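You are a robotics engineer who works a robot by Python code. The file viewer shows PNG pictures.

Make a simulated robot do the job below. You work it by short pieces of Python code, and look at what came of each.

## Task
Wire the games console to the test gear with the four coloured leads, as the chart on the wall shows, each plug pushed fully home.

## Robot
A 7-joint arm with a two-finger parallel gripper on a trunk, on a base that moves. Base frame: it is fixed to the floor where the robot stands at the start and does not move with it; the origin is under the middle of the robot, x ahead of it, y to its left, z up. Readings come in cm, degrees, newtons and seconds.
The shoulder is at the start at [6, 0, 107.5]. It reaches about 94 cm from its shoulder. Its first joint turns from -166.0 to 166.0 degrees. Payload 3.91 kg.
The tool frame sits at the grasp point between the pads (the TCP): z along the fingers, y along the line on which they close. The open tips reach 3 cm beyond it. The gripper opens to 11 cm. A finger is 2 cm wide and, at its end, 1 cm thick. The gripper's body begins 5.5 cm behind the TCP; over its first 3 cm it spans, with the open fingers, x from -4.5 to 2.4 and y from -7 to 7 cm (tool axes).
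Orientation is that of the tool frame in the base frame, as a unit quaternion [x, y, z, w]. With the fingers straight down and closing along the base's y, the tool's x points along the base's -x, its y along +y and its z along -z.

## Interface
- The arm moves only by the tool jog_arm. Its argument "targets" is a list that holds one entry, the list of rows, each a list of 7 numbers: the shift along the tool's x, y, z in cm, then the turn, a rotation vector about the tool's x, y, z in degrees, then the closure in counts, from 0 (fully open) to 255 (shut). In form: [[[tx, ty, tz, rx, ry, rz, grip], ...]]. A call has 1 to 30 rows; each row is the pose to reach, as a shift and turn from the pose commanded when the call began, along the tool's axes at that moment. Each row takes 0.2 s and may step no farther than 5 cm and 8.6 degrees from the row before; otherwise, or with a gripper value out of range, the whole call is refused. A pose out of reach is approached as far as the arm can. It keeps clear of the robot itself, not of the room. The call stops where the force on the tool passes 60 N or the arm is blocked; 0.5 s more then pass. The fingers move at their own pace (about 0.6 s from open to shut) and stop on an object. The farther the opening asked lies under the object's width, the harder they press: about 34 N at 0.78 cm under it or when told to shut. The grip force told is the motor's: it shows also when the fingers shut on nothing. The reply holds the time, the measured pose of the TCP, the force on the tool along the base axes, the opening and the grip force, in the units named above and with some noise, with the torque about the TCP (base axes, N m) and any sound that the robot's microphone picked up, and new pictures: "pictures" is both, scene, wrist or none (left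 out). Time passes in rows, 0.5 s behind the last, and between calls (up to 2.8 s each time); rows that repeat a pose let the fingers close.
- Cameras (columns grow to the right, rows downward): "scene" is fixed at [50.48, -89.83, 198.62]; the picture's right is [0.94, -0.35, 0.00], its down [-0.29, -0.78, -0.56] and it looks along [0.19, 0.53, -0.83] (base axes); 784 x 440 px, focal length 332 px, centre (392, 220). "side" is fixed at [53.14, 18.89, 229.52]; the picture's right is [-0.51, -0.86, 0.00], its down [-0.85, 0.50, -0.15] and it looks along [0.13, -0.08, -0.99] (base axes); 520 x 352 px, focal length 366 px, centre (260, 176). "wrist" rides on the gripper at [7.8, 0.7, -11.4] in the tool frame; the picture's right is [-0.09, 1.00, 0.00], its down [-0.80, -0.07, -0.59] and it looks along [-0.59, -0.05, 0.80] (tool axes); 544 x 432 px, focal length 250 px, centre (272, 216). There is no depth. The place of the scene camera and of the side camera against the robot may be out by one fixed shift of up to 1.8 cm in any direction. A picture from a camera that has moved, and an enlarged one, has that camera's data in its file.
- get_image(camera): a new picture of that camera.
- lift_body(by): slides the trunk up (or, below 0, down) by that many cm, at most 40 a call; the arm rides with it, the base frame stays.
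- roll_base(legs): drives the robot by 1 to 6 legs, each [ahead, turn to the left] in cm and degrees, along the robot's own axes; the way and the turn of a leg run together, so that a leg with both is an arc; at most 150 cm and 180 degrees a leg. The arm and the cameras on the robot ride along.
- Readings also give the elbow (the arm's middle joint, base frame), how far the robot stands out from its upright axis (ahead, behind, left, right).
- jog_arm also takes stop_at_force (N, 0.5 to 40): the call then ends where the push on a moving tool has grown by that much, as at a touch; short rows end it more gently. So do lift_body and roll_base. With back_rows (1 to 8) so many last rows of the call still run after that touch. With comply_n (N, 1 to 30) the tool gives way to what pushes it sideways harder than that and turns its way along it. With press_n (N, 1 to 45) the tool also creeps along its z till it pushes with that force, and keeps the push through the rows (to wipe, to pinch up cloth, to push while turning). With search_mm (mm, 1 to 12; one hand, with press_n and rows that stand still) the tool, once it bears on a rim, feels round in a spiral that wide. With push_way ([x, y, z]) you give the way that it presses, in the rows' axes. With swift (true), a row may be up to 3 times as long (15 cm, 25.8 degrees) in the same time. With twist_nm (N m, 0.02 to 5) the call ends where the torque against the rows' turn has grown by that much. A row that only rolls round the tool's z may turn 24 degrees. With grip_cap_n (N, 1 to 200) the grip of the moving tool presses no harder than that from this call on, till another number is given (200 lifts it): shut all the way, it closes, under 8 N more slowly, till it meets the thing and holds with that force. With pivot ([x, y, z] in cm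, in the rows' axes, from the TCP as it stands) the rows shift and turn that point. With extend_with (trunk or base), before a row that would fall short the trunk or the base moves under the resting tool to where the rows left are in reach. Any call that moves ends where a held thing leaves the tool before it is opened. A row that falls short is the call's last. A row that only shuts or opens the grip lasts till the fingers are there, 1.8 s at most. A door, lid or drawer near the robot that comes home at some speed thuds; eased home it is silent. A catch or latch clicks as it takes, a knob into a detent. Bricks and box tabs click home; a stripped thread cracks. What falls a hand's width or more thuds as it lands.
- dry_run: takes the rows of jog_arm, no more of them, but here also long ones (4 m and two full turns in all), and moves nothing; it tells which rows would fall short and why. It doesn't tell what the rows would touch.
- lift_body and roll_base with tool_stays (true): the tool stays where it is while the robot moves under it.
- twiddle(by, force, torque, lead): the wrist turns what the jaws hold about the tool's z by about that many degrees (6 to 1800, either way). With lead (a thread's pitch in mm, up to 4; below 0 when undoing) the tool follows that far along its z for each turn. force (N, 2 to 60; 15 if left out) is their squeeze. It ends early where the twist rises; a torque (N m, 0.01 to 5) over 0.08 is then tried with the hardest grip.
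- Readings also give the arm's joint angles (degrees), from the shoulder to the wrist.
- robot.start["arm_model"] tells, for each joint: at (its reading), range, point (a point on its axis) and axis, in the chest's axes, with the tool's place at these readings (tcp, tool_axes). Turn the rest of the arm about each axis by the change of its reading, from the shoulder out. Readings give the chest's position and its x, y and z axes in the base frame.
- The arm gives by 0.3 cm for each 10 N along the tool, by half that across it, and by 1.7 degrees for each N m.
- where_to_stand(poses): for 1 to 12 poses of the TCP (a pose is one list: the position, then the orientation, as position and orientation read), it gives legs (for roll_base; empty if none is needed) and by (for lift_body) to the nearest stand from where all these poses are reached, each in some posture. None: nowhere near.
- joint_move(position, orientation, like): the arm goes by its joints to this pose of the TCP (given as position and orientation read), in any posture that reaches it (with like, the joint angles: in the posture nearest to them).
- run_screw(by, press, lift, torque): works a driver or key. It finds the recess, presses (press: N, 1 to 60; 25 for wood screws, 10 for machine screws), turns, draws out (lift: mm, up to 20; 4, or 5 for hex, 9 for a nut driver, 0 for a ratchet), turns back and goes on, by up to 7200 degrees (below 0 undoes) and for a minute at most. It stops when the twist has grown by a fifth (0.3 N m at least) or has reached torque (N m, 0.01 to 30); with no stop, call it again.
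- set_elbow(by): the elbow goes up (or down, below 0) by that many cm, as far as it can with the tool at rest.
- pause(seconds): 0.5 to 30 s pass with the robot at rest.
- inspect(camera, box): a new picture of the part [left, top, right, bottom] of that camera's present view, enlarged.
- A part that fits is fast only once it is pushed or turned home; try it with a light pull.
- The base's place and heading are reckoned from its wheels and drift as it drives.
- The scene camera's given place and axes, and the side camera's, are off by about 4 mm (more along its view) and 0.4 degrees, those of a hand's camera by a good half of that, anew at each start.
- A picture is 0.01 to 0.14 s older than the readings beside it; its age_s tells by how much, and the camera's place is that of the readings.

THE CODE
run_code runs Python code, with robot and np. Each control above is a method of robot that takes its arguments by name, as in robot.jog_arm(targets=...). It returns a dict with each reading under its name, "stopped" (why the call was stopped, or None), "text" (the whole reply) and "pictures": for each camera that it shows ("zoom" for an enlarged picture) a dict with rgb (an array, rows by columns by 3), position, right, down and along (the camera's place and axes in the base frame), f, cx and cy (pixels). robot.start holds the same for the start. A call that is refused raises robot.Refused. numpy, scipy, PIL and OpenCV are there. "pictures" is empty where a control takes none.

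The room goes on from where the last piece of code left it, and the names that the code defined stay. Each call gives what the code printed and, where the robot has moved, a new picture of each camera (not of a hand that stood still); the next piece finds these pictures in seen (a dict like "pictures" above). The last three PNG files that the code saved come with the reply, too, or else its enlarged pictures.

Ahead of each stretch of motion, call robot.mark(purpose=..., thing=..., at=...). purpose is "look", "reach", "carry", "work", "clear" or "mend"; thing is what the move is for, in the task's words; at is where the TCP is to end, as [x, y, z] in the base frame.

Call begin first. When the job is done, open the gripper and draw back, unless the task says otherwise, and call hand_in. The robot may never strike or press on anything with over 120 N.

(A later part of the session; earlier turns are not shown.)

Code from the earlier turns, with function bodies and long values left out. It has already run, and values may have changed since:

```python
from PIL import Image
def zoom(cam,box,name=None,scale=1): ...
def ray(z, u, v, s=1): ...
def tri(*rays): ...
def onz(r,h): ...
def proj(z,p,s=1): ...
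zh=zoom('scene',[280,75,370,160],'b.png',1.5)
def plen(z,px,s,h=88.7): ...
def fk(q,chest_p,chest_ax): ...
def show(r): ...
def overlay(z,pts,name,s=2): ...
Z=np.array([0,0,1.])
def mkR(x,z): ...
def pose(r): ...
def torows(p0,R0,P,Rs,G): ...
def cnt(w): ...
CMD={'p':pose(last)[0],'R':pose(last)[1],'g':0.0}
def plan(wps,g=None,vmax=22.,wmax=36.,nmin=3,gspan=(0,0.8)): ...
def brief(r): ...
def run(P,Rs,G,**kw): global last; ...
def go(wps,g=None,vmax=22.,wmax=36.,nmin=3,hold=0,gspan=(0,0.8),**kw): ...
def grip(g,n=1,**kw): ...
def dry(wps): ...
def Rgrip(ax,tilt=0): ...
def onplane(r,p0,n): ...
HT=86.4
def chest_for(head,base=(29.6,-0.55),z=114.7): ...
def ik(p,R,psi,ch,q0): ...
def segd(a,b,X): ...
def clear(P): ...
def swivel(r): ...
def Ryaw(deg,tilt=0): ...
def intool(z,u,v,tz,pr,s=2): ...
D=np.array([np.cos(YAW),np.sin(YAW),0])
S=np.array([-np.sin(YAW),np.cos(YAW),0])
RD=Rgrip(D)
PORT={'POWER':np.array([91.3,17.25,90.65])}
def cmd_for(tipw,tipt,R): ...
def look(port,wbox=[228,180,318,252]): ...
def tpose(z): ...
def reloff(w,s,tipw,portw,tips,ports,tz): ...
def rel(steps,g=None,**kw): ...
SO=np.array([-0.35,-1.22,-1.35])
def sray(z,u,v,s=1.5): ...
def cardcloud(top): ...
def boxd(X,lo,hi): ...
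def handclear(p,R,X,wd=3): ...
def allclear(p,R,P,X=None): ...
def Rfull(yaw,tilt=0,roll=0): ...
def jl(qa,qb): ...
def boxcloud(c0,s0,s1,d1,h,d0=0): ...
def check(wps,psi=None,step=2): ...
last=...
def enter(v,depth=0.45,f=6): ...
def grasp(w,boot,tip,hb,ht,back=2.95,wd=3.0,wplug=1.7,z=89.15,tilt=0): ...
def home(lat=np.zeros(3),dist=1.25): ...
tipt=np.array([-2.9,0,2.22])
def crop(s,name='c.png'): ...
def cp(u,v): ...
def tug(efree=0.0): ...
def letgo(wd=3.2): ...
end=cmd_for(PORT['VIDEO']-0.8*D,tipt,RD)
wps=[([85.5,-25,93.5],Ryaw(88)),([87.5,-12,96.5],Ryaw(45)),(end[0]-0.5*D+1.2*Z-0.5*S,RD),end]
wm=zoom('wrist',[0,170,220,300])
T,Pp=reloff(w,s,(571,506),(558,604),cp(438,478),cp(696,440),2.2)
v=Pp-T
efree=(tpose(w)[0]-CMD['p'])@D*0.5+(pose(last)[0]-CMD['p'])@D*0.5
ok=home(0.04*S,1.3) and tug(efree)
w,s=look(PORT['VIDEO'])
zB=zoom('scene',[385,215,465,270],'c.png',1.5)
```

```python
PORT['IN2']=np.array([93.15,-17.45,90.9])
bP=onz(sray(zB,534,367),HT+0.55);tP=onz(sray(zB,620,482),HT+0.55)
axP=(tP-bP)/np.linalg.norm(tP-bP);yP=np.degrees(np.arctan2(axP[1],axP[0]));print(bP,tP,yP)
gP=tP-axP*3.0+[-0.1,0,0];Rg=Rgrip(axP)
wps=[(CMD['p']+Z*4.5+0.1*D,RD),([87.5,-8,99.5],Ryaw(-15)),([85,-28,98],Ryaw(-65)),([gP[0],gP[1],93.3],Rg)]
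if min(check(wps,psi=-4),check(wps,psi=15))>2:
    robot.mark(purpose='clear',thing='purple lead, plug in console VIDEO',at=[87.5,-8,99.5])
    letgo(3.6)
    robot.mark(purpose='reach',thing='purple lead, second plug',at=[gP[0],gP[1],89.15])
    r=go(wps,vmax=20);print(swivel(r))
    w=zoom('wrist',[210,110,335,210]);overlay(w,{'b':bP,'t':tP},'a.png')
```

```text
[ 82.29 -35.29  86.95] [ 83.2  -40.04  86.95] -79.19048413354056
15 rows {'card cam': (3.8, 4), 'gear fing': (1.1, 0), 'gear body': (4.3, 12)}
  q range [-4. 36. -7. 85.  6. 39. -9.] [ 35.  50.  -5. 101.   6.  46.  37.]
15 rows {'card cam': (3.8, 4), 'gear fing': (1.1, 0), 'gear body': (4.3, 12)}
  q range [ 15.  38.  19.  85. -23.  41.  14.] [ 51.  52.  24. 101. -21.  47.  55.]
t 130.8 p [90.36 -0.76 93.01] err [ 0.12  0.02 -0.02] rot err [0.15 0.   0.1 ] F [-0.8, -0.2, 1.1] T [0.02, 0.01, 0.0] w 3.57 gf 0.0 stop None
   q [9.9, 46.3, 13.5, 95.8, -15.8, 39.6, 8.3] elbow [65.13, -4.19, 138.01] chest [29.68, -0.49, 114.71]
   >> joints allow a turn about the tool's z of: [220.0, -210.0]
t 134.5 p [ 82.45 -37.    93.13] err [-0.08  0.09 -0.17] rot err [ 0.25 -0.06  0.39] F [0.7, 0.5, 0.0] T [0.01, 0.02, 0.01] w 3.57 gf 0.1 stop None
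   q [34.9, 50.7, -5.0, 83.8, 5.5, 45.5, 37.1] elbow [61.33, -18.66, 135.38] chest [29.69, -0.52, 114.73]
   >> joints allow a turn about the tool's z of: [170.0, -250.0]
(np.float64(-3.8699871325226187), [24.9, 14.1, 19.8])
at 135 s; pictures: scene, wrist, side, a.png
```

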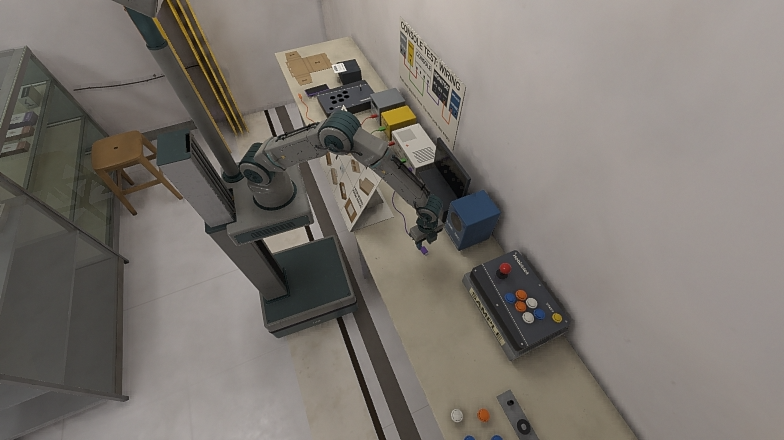

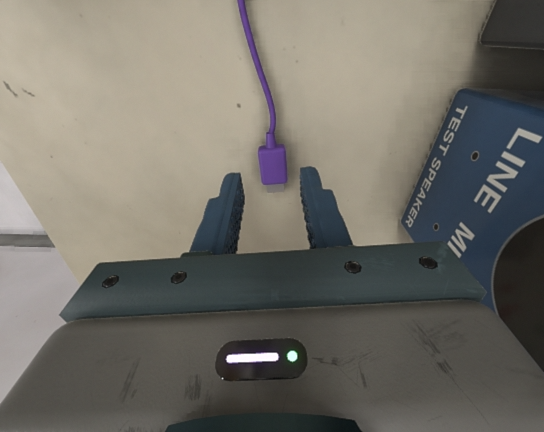

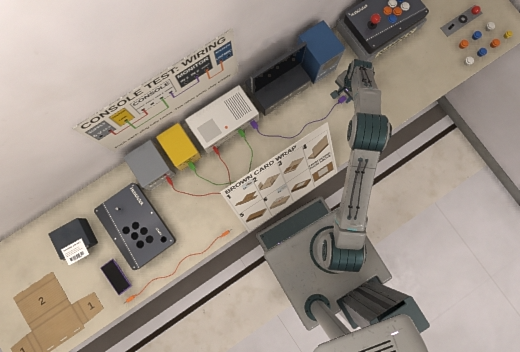

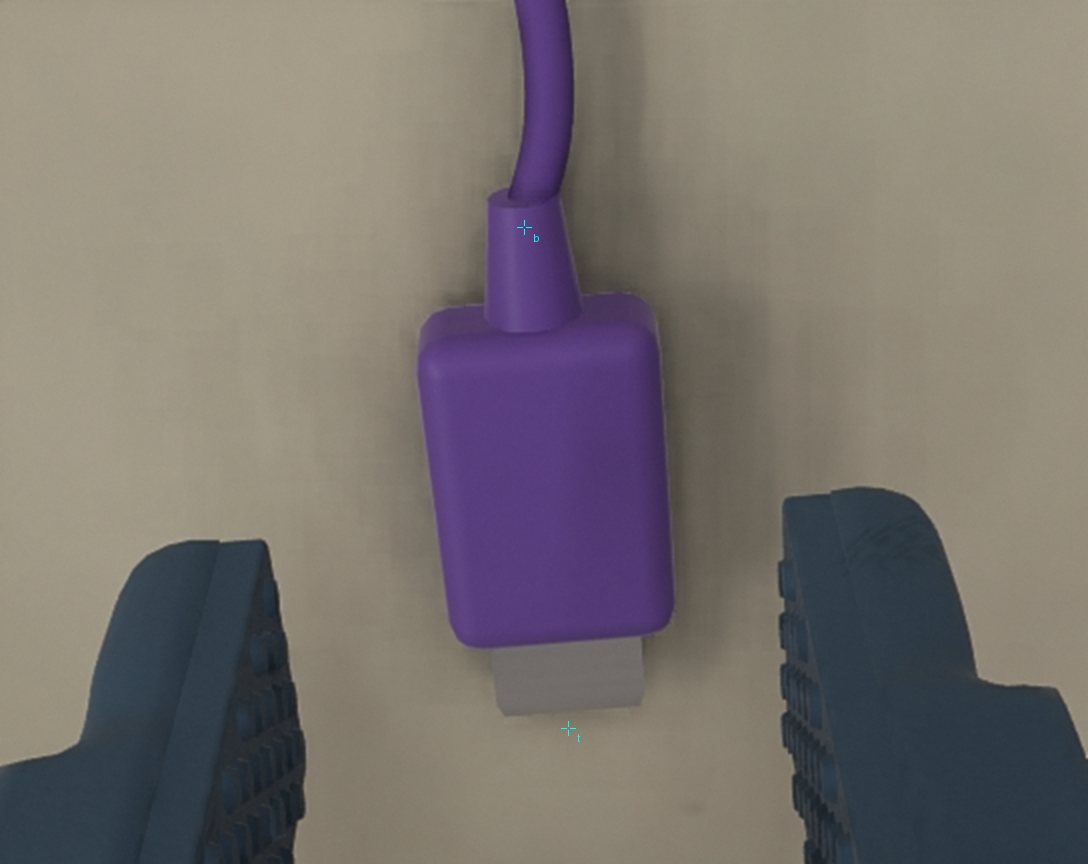

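```python
wsp3=zoom('wrist',[390,80,544,250])
grasp(w,(524,198),(572,711),0.55,0.7,back=3.0,wd=3.2,wplug=2.05)
wp2=zoom('wrist',[225,150,315,235],'d.png',2)
end=cmd_for(PORT['IN2']-0.8*D,tipt,RD)
wps=[([83.5,-34.5,93.5],Ryaw(-72)),([87,-24,96],Ryaw(-30)),(end[0]-0.6*D+1.2*Z-0.4*S,RD),end]
if 1.85<last['gripper_width']<2.2 and min(check(wps,psi=-4),check(wps,psi=15))>2:
    robot.mark(purpose='carry',thing='purple lead, plug for monitor IN 2',at=list(end[0]))
    r=go(wps,vmax=14);print(swivel(r))
    w,s=look(PORT['IN2'])
    Image.fromarray(s['rgb'][185:255,350:440]).resize((1080,840),Image.BICUBIC).point(lambda v:min(255,int(v*3))).save('c.png')
```

```text
boot [ 82.26 -35.05  86.95] tip [ 83.19 -39.75  86.95] len 4.7975920701889985 yaw -78.751715535655
t 136.0 p [ 82.69 -36.77  89.36] err [0.09 0.04 0.21] rot err [ 0.25 -0.06 -0.05] F [-0.2, 0.0, -0.5] T [0.0, 0.0, -0.01] w 3.27 gf 0.0 stop None
   q [35.5, 54.8, -3.5, 83.5, 4.5, 41.6, 38.1] elbow [62.5, -19.55, 133.37] chest [29.73, -0.6, 114.68]
   >> joints allow a turn about the tool's z of: [170.0, -250.0]
t 137.3 p [ 82.73 -36.73  89.32] err [0.13 0.08 0.17] rot err [ 0.15  0.18 -0.13] F [0.1, -0.6, -0.3] T [0.03, 0.0, 0.01] w 1.95 gf 33.6 stop None
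   q [35.3, 55.0, -3.7, 83.3, 4.4, 41.9, 38.3] elbow [62.33, -19.27, 133.21] chest [29.72, -0.58, 114.68]
   >> mean force: [0.01, 0.14, -0.11]
   >> joints allow a turn about the tool's z of: [170.0, -250.0]
14 rows {'card cam': (4.6, 8), 'gear fing': (2.8, 13), 'gear body': (3.7, 2), 'gear flange': (5.2, 4)}
  q range [ 14.  44.  -6.  85.   6.  41. -26.] [34. 53. -5. 94.  6. 44. 36.]
14 rows {'card cam': (4.6, 8), 'gear fing': (2.8, 13), 'gear body': (3.7, 2), 'gear flange': (5.2, 4)}
  q range [ 32.  45.  19.  85. -23.  43.  -5.] [ 50.  54.  21.  94. -21.  46.  55.]
t 140.8 p [ 89.52 -17.61  93.12] err [0.06 0.06 0.  ] rot err [ 0.26  0.12 -0.13] F [1.4, 0.0, -0.6] T [0.0, 0.02, 0.03] w 1.95 gf 34.1 stop None
   q [27.1, 48.3, 13.8, 91.2, -15.6, 42.2, -9.6] elbow [63.29, -13.22, 137.48] chest [29.72, -0.58, 114.68]
   >> joints allow a turn about the tool's z of: [230.0, -190.0]
(np.float64(10.405652319405348), [24.5, 11.5, 16.4])
at 141 s; pictures: scene, wrist, side, a.png, b.png, c.png
```

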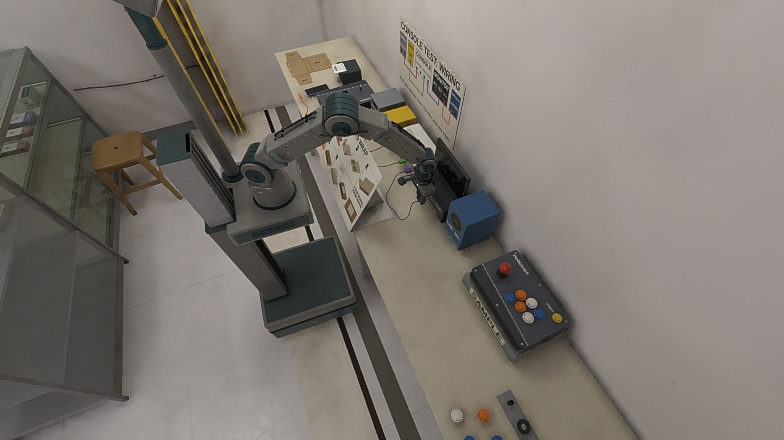

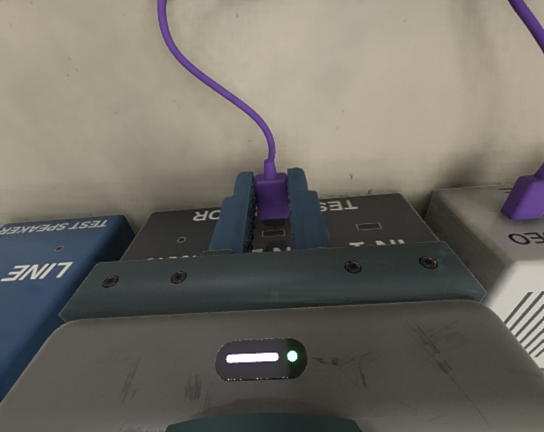

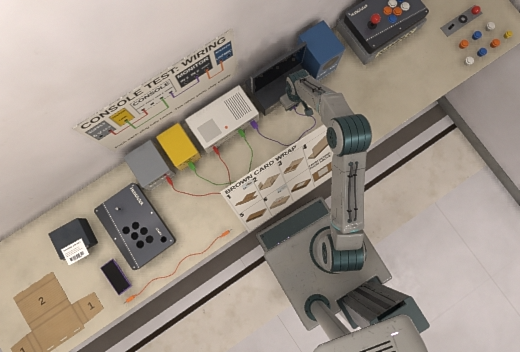

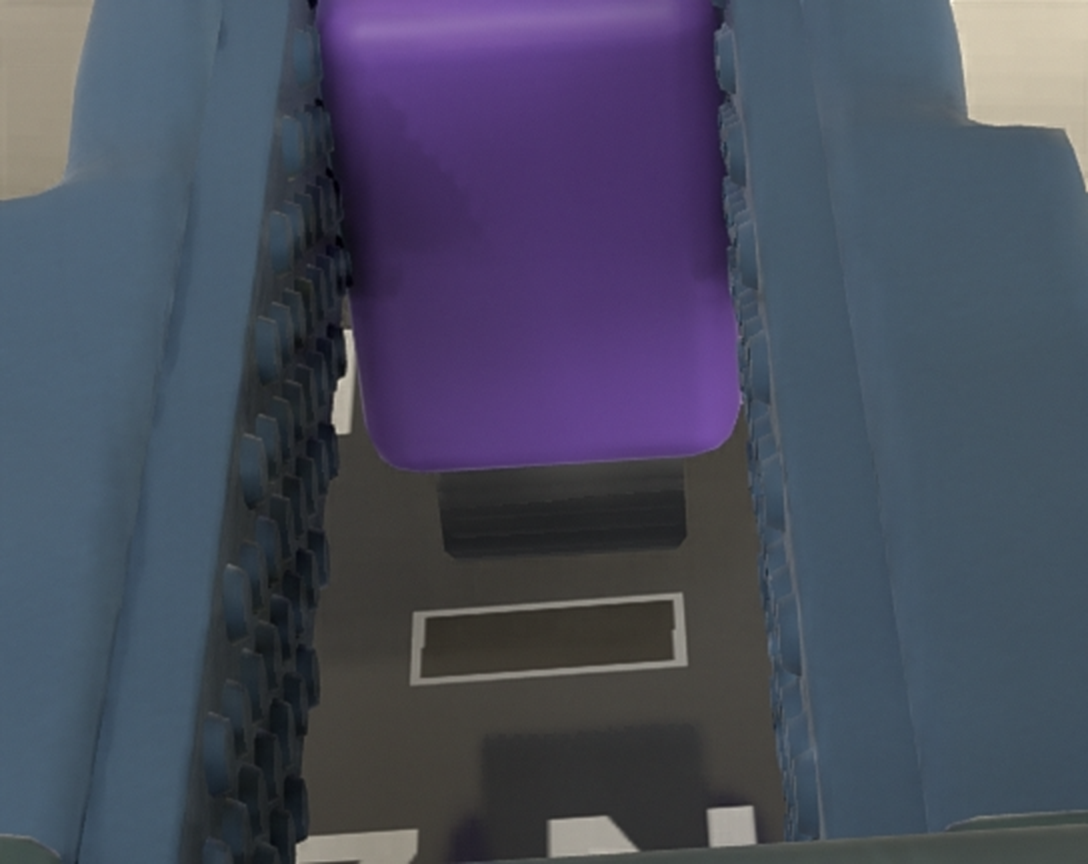

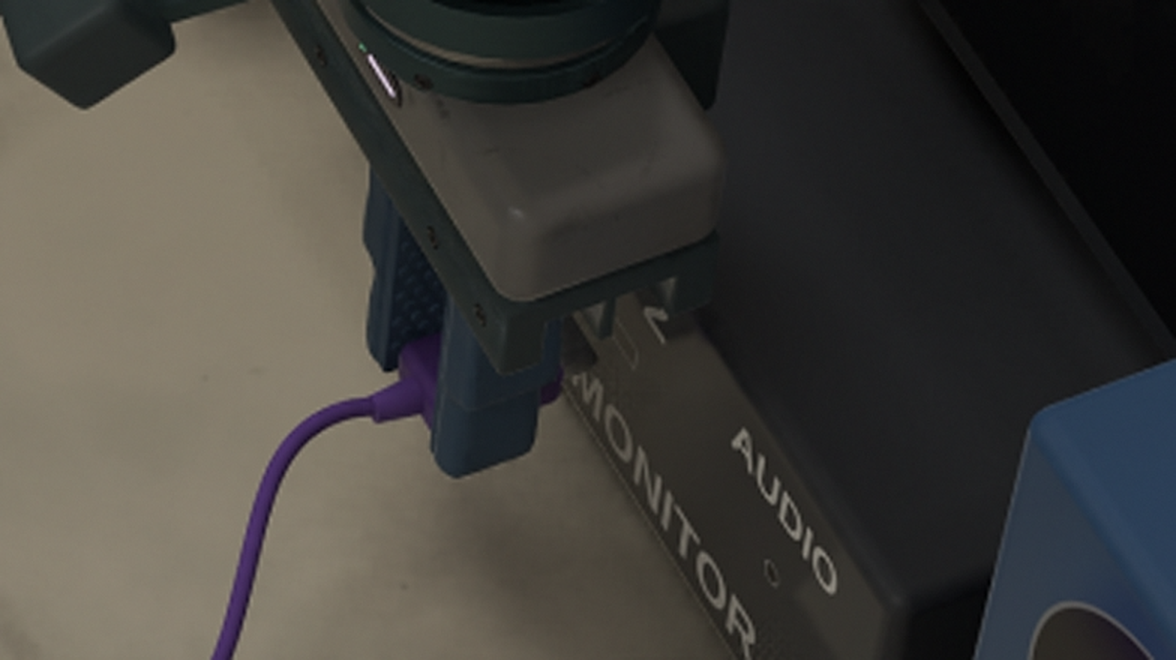

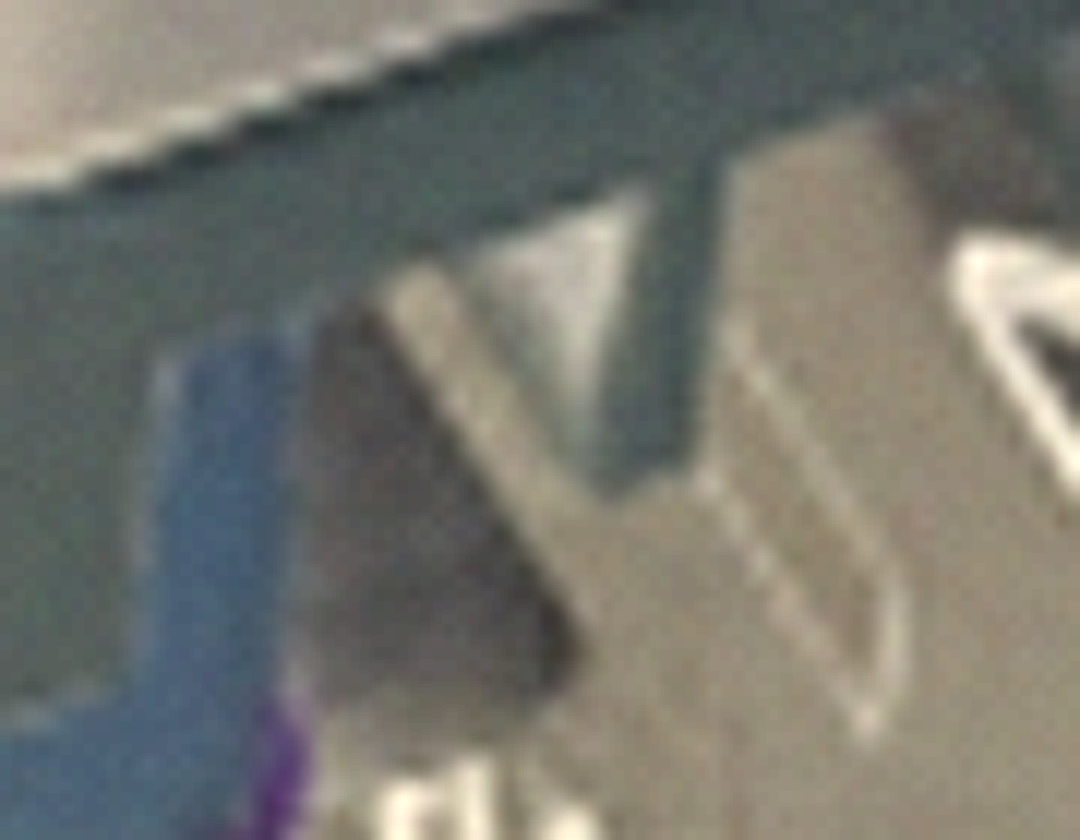

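```python
wm2=zoom('wrist',[20,180,220,300])
dS=proj(s,PORT['IN2']-SO+S,1.5)-proj(s,PORT['IN2']-SO,1.5)
T,Pp=reloff(w,s,(565,538),(549,638),np.array(cp(574,660))+0.67*dS,np.array(cp(887,667))+0.8*dS,2.33)
v=Pp-T; efree=(tpose(w)[0]-CMD['p'])@D*0.5+(pose(last)[0]-CMD['p'])@D*0.5
if abs(v@Z)<0.25:
    robot.mark(purpose='work',thing='purple lead, plug into monitor IN 2',at=list(CMD['p']+v+D*0.95))
    r=enter(v+0.02*S)
    w,s=look(PORT['IN2'])
Image.fromarray(wm2['rgb']).resize((1088,864),Image.LANCZOS).point(lambda v:min(255,int(v*1.6))).save('c.png')
```

```text
tip [ 92.67 -17.52  90.76] tool [-3.12 -0.04  2.33] port [ 93.46 -17.64  90.7 ] res [0.02 0.02] offset D,S,Z [ 0.79 -0.17 -0.06] scene shift [-0.42 -1.28 -1.04]
t 142.9 p [ 90.57 -17.86  93.1 ] err [-0.13 -0.11  0.04] rot err [ 0.25  0.35 -0.13] F [-5.5, -0.4, 0.3] T [0.03, 0.15, -0.02] w 1.95 gf 33.3 stop None
   q [26.5, 49.7, 13.6, 88.3, -15.4, 44.1, -9.6] elbow [63.83, -13.25, 136.21] chest [29.69, -0.51, 114.71]
   >> joints allow a turn about the tool's z of: [230.0, -190.0]
at 143 s; pictures: scene, wrist, side, a.png, b.png, c.png
```

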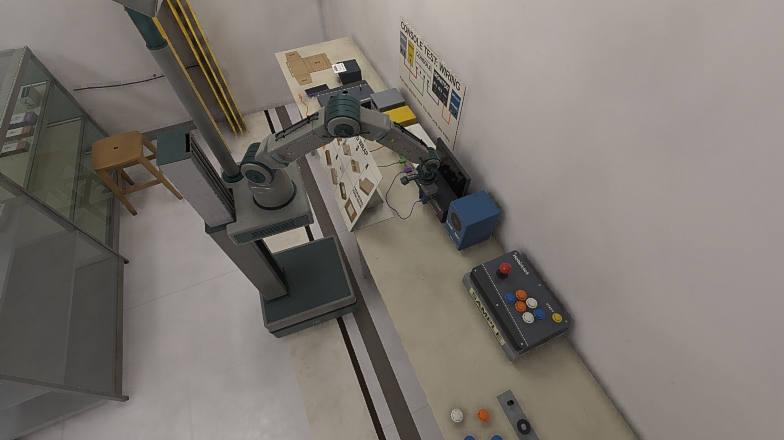

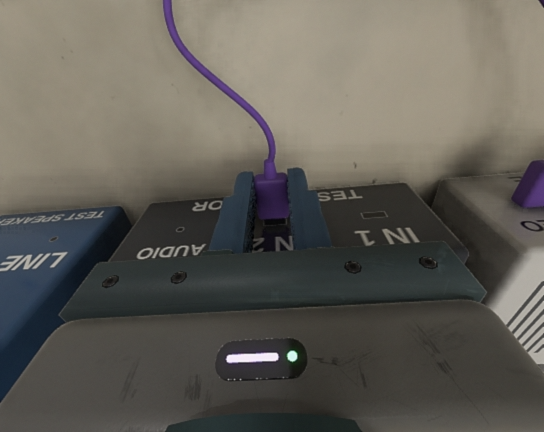

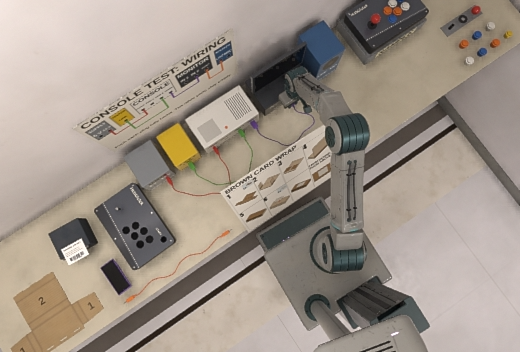

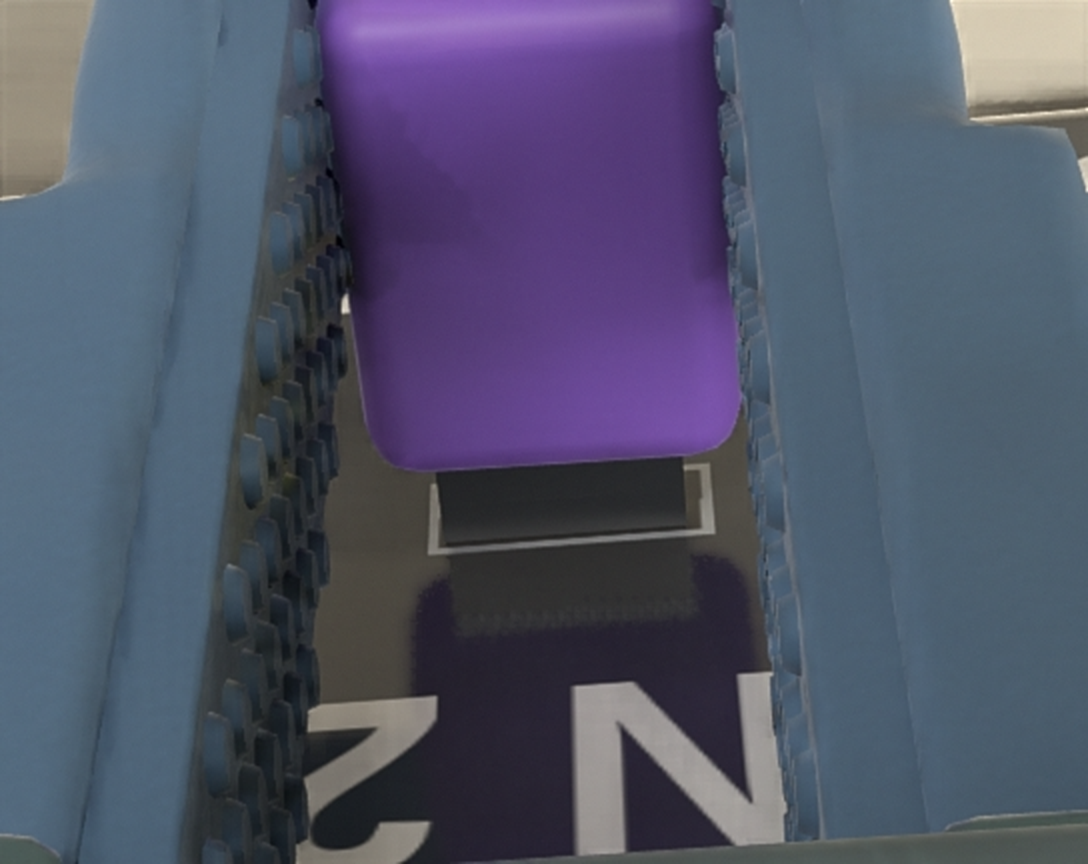

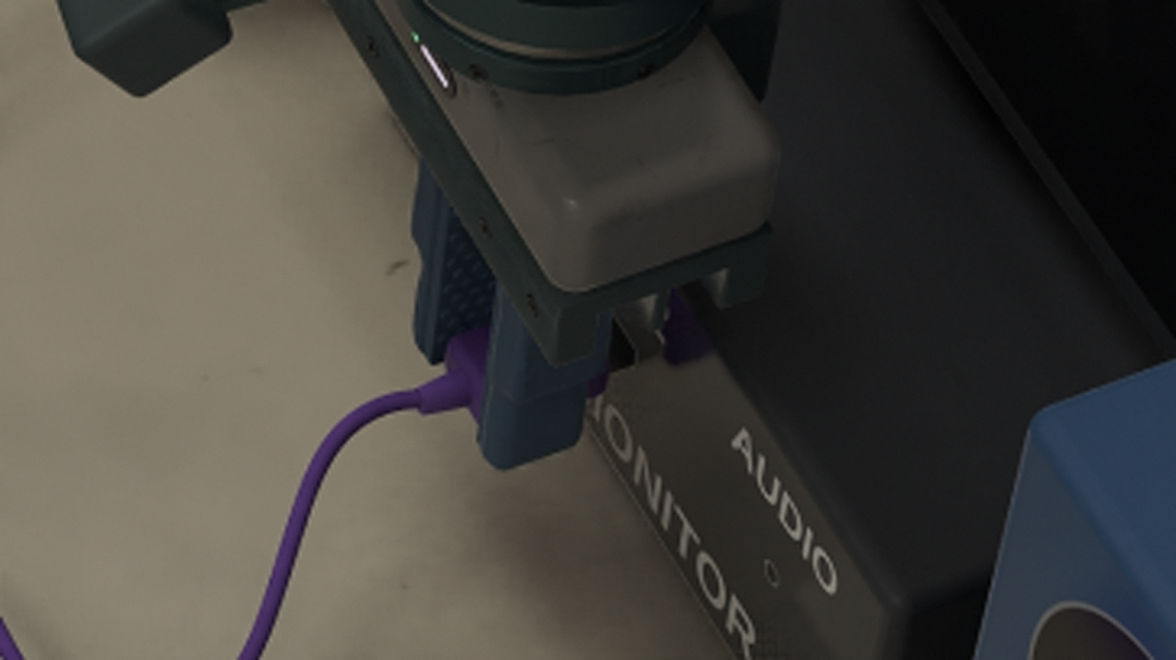

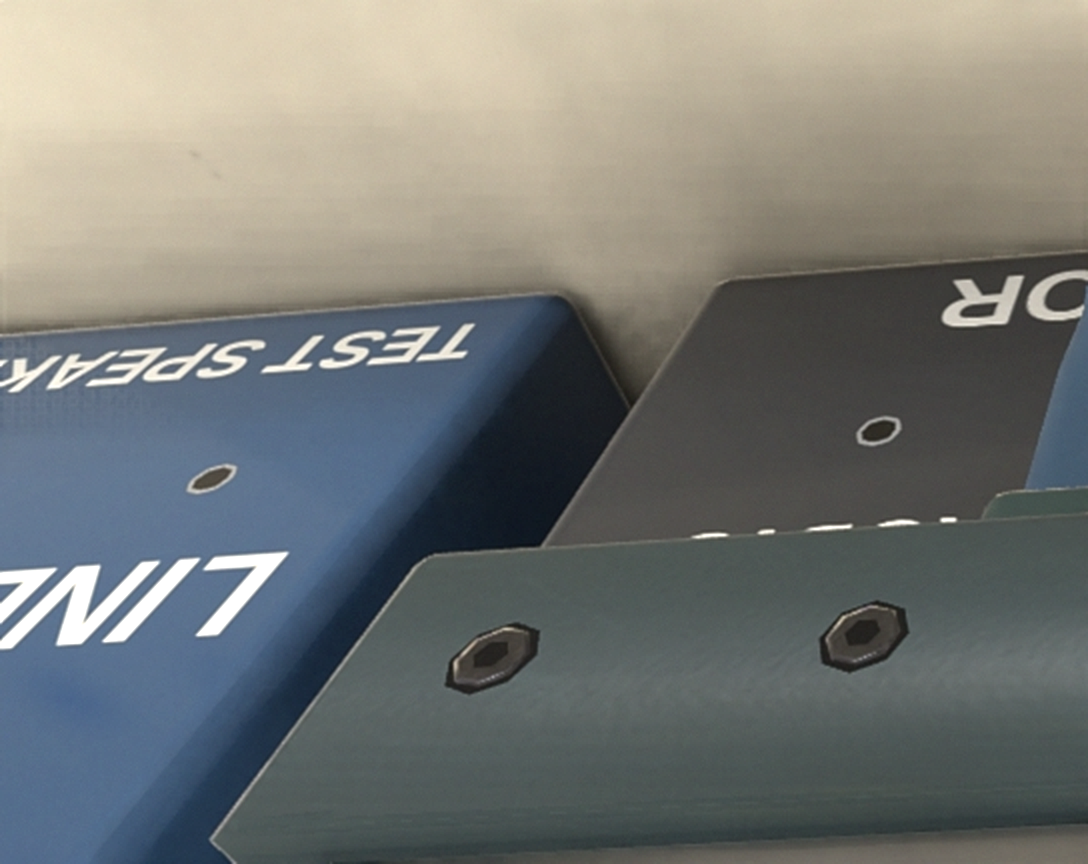

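```python
PORT['IN2']=Pp
PORT['AUDIO']=onplane(ray(wm2,879,430,2),Pp,D);PORT['LINE']=onplane(ray(wm2,212,478,2),Pp,D);print(PORT)
ok=home(0.04*S,1.25) and tug(efree)
w,s=look(PORT['IN2']);print(ok)
zO=zoom('side',[195,205,275,262],'c.png',2)
```

```text
{'POWER': array([91.15, 17.25, 90.7 ]), '12V': array([89.88, 38.31, 90.7 ]), 'PAD2': array([91.87,  5.27, 90.7 ]), 'VIDEO': array([92.12, -0.7 , 90.94]), 'LINK': array([90.45, 28.35, 90.82]), 'IN2': array([ 93.46, -17.64,  90.7 ]), 'AUDIO': array([ 93.87, -24.41,  90.73]), 'LINE': array([ 94.44, -33.85,  90.75])}
t 145.2 p [ 91.2  -17.84  93.01] err [-0.74 -0.21 -0.05] rot err [ 0.23  1.15 -0.01] F [-17.0, -0.5, 1.9] T [-0.04, 0.39, 0.11] w 1.95 gf 33.3 stop None
   q [26.0, 51.0, 13.6, 85.6, -15.4, 46.3, -9.7] elbow [64.33, -13.03, 135.49] chest [29.42, -0.55, 114.76]
   >> joints allow a turn about the tool's z of: [230.0, -190.0]
   >> heard: snap
t 146.2 p [ 91.12 -17.77  93.08] err [ 0.21 -0.03  0.04] rot err [ 0.04 -0.23 -0.01] F [5.5, -2.2, -0.5] T [-0.02, -0.13, -0.04] w 1.95 gf 33.1 stop None
   q [26.3, 49.9, 13.6, 87.7, -15.4, 43.7, -9.6] elbow [64.12, -12.97, 136.33] chest [29.84, -0.61, 114.66]
   >> joints allow a turn about the tool's z of: [230.0, -190.0]
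pull N 5.357641858067258 moved -0.07564259189750705
True
at 146 s; pictures: scene, wrist, side, a.png, b.png, c.png
```

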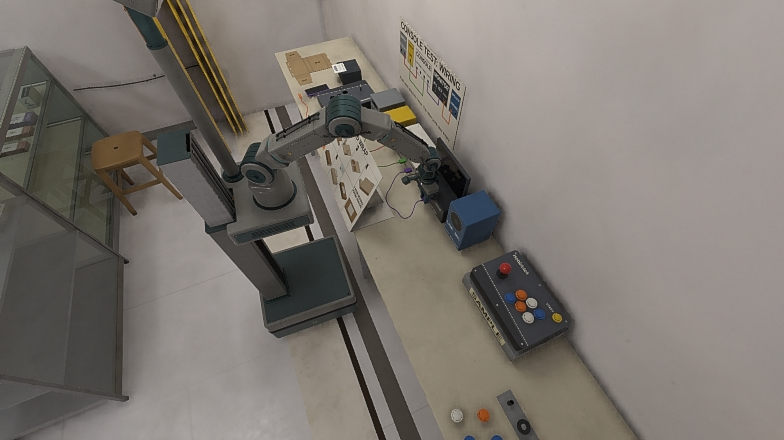

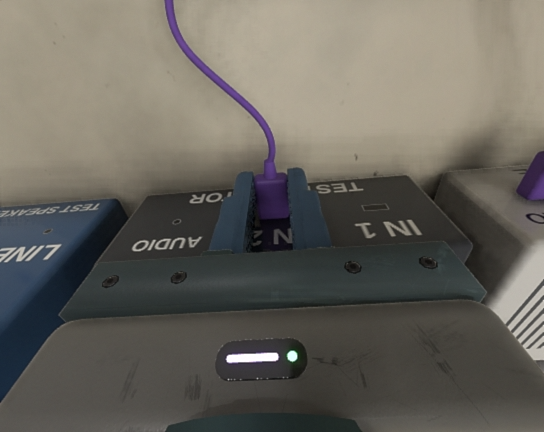

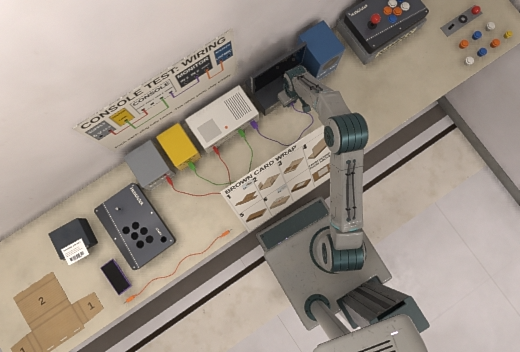

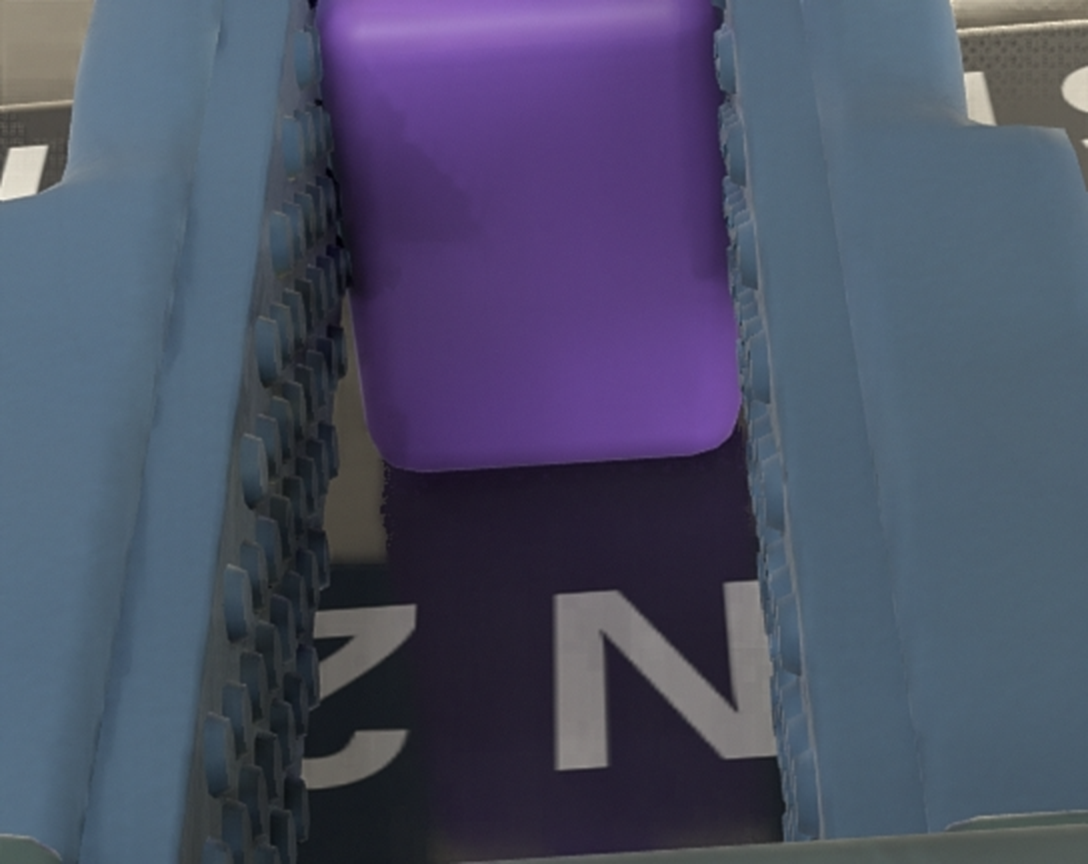

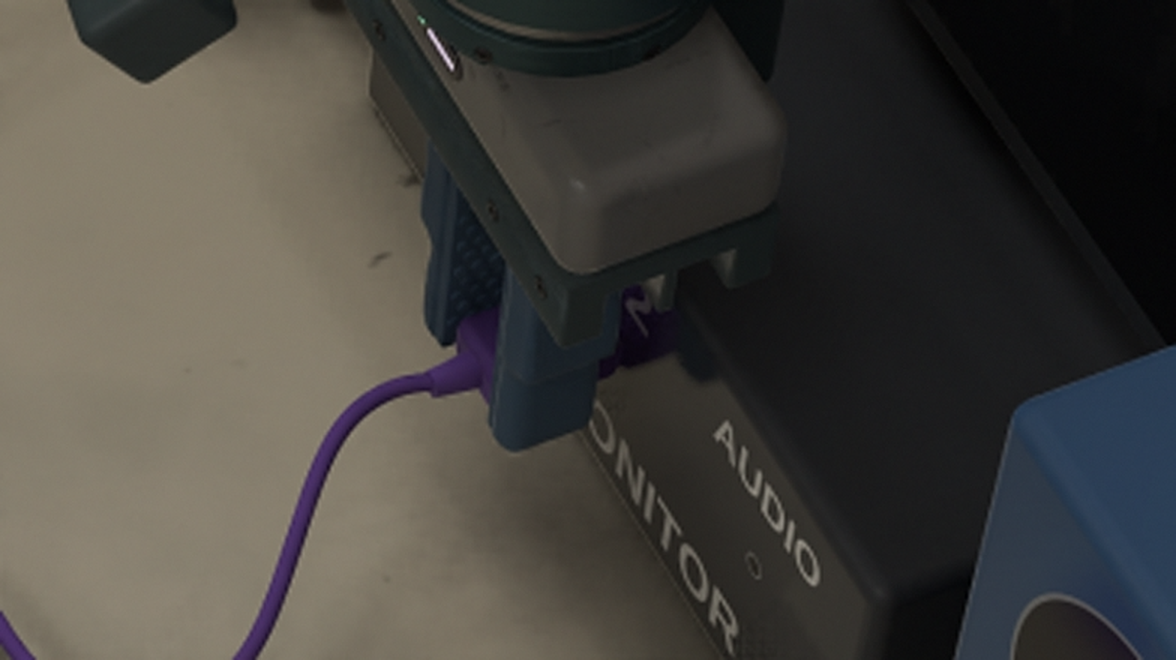

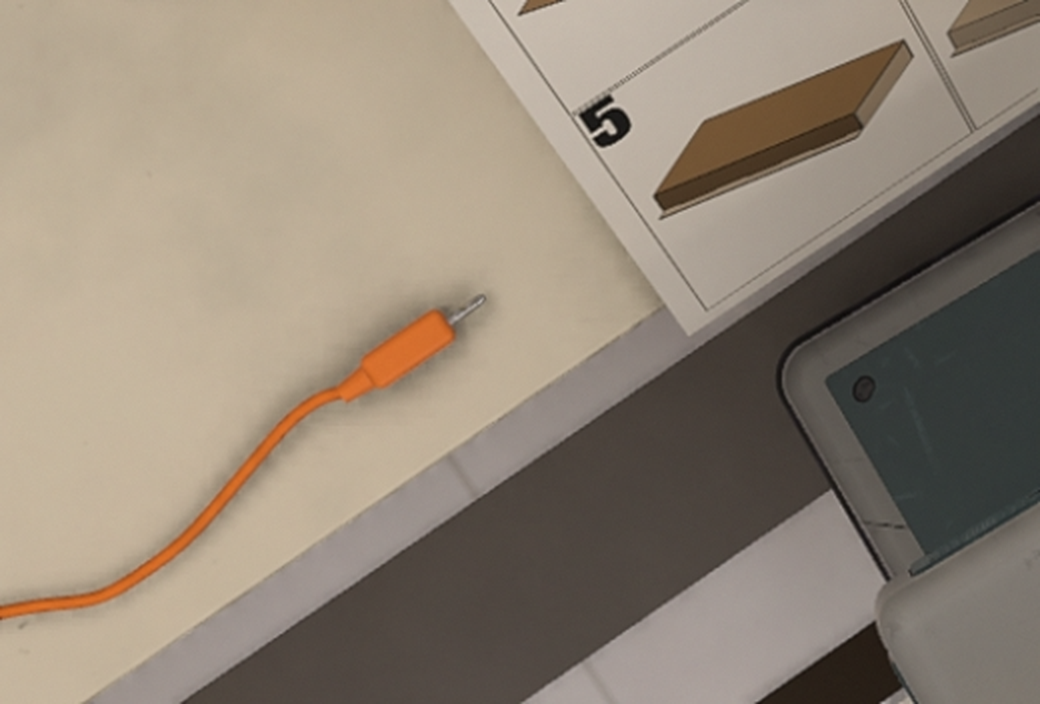

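```python
tO=tri(sray(zh,595,597),(lambda r:(r[0]+SO,r[1]))(ray(zO,485,297,2)))[0];bO=tri(sray(zh,568,532),(lambda r:(r[0]+SO,r[1]))(ray(zO,342,394,2)))[0];print(bO,tO)
a_=onz(ray(zO,485,297,2),89)-onz(ray(zO,342,394,2),89);axO=a_/np.linalg.norm(a_);yO=np.degrees(np.arctan2(axO[1],axO[0]));print(np.linalg.norm(a_),yO)
TH=21.
gO=(tO+bO)/2-axO*0.65+[0.2,0.2,0];gO[2]=87.0
Rg=Rgrip(axO,TH);pg=gO-Rg.apply([0,0,2.48]);pre=pg-Rg.apply([0,0,4.2]);print(pg,pre)
wps=[(CMD['p']+Z*4.5+0.1*D,RD),([87.3,-9,101],Ryaw(-8)),([85.5,17,103],Ryaw(-45,5)),([78,33,102],Ryaw(-70,14)),([64,33,97],Rg),(pre,Rg)]
dry(wps+[(pg,Rg)])
if min(check(wps,psi=-4),check(wps,psi=15))>2:
    robot.mark(purpose='clear',thing='purple lead, plug in monitor IN 2',at=[87.3,-9,101])
    letgo(3.5)
    robot.mark(purpose='reach',thing='orange lead, first plug',at=list(pg))
    r=go(wps,g=cnt(3.0),vmax=22,gspan=(0.3,0.9));print(swivel(r))
    w=zoom('wrist',[210,110,335,210]);overlay(w,{'g':gO},'a.png')
```

```text
[59.6  31.24 88.15] [59.92 26.06 87.37]
5.260859252951023 -86.4947095329495
[59.87 30.39 89.32] [59.78 31.89 93.24]
every row is in reach
23 rows {'card cam': (3.3, 4), 'gear fing': (1.4, 0), 'gear body': (4.7, 0)}
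  q range [-66.  30.  -8.  89. -12.  42. -25.] [ 14.  47.  -6. 114.   6.  55. 155.]
23 rows {'card cam': (3.3, 4), 'gear fing': (1.4, 0), 'gear body': (4.7, 0)}
  q range [-42.  33.  20.  89. -34.  45.  -5.] [ 31.  49.  27. 114. -20.  61. 175.]
t 147.1 p [ 91.22 -17.66  93.02] err [ 0.12  0.07 -0.02] rot err [ 0.26  0.12 -0.01] F [-0.5, -0.8, -0.3] T [0.03, 0.01, -0.01] w 3.5 gf 0.1 stop None
   q [26.3, 50.2, 13.7, 87.2, -15.3, 44.4, -9.8] elbow [64.03, -13.17, 136.35] chest [29.66, -0.61, 114.62]
   >> joints allow a turn about the tool's z of: [230.0, -190.0]
t 152.8 p [59.8  31.76 93.2 ] err [ 0.02 -0.13 -0.04] rot err [ 0.05 -0.07  0.13] F [0.0, -0.2, 0.1] T [-0.01, 0.0, -0.04] w 3.2 gf 0.0 stop None
   q [-65.1, 39.3, -8.2, 114.2, -9.9, 44.5, 152.6] elbow [47.26, 24.39, 141.4] chest [29.38, 0.02, 114.7]
   >> joints allow a turn about the tool's z of: [80.0, -360.0]
(np.float64(-5.0412623619642245), [33.2, 19.7, 14.6])
at 153 s; pictures: scene, wrist, side, a.png
```

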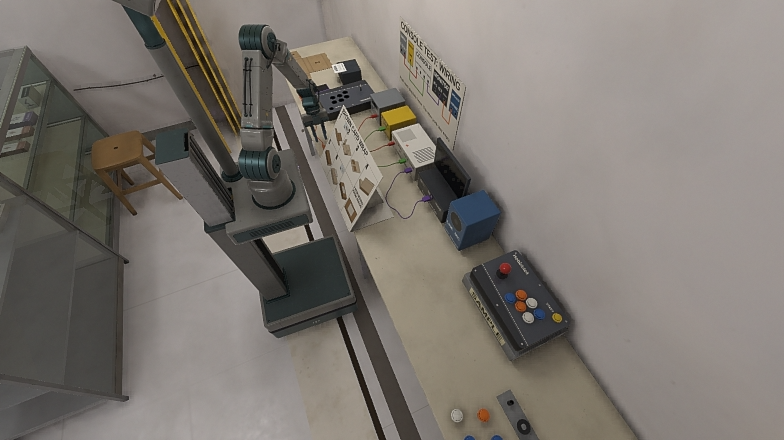

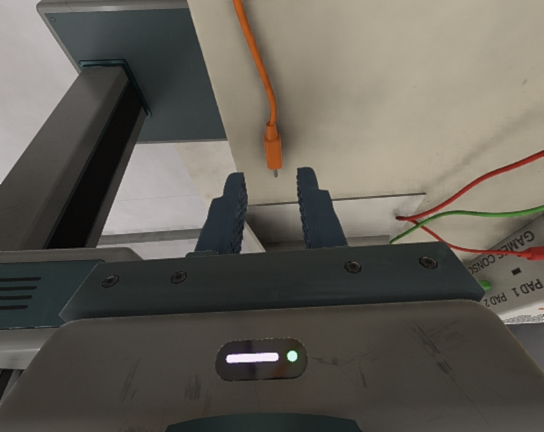

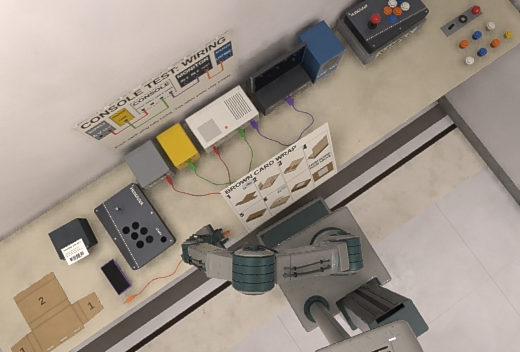

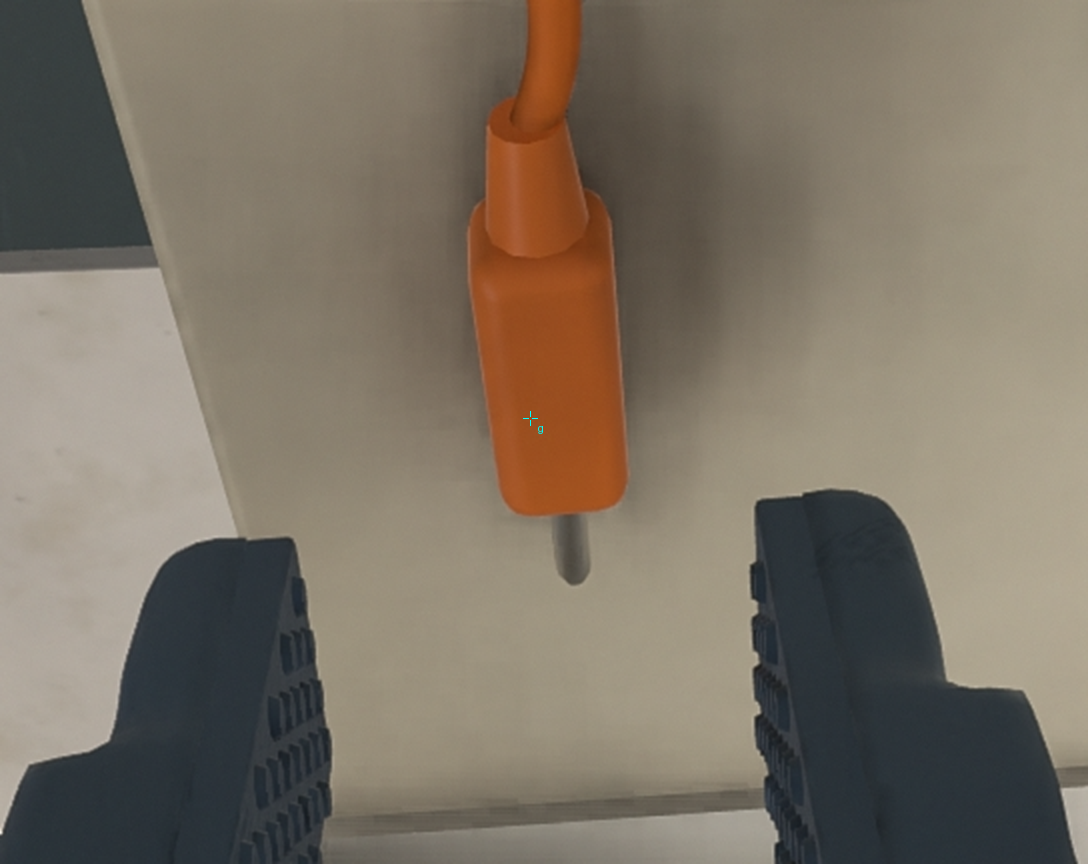

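```python
def graspT(w,boot,tip,th,back=3.3,z=89.3):
    b=onz(ray(w,*boot,2),HT+0.6);t=onz(ray(w,*tip,2),HT+0.6)
    ax=(t-b)/np.linalg.norm(t-b);print('boot',b,'tip',t,'len',np.linalg.norm(t-b),'yaw',np.degrees(np.arctan2(ax[1],ax[0])))
    R=Rgrip(ax,th);g=b+ax*2.0;p=g-R.apply([0,0,1])*(z-g[2])/np.cos(np.radians(th))
    e=tpose(w)[0]-CMD['p'];p[:2]-=e[:2]*0.7
    r=go([(p,R)],g=cnt(2.5),vmax=5,gspan=(0.3,1),stop_at_force=5)
    return p,R
wo0=w
p,R=graspT(w,(527,120),(574,575),TH)
wo1=zoom('wrist',[225,140,315,225],'a.png',2)
z=zoom('scene',[305,130,345,160],'b.png',1.5)
wc=zoom('wrist',[340,130,544,330],'c.png',2)
```

```text
boot [59.97 32.62 87.  ] tip [60.3  27.41 87.  ] len 5.219251078178276 yaw -86.38914746552851
t 155.0 p [59.99 31.54 89.32] err [-0.03  0.03  0.02] rot err [-0.18 -0.18 -0.12] F [0.1, -0.7, 0.1] T [-0.01, 0.01, 0.01] w 2.58 gf 0.0 stop None
   q [-65.1, 44.4, -8.5, 113.8, -9.8, 39.9, 153.1] elbow [48.08, 26.14, 139.05] chest [29.38, 0.03, 114.7]
   >> joints allow a turn about the tool's z of: [80.0, -360.0]
at 155 s; pictures: scene, wrist, side, a.png, b.png, c.png
```

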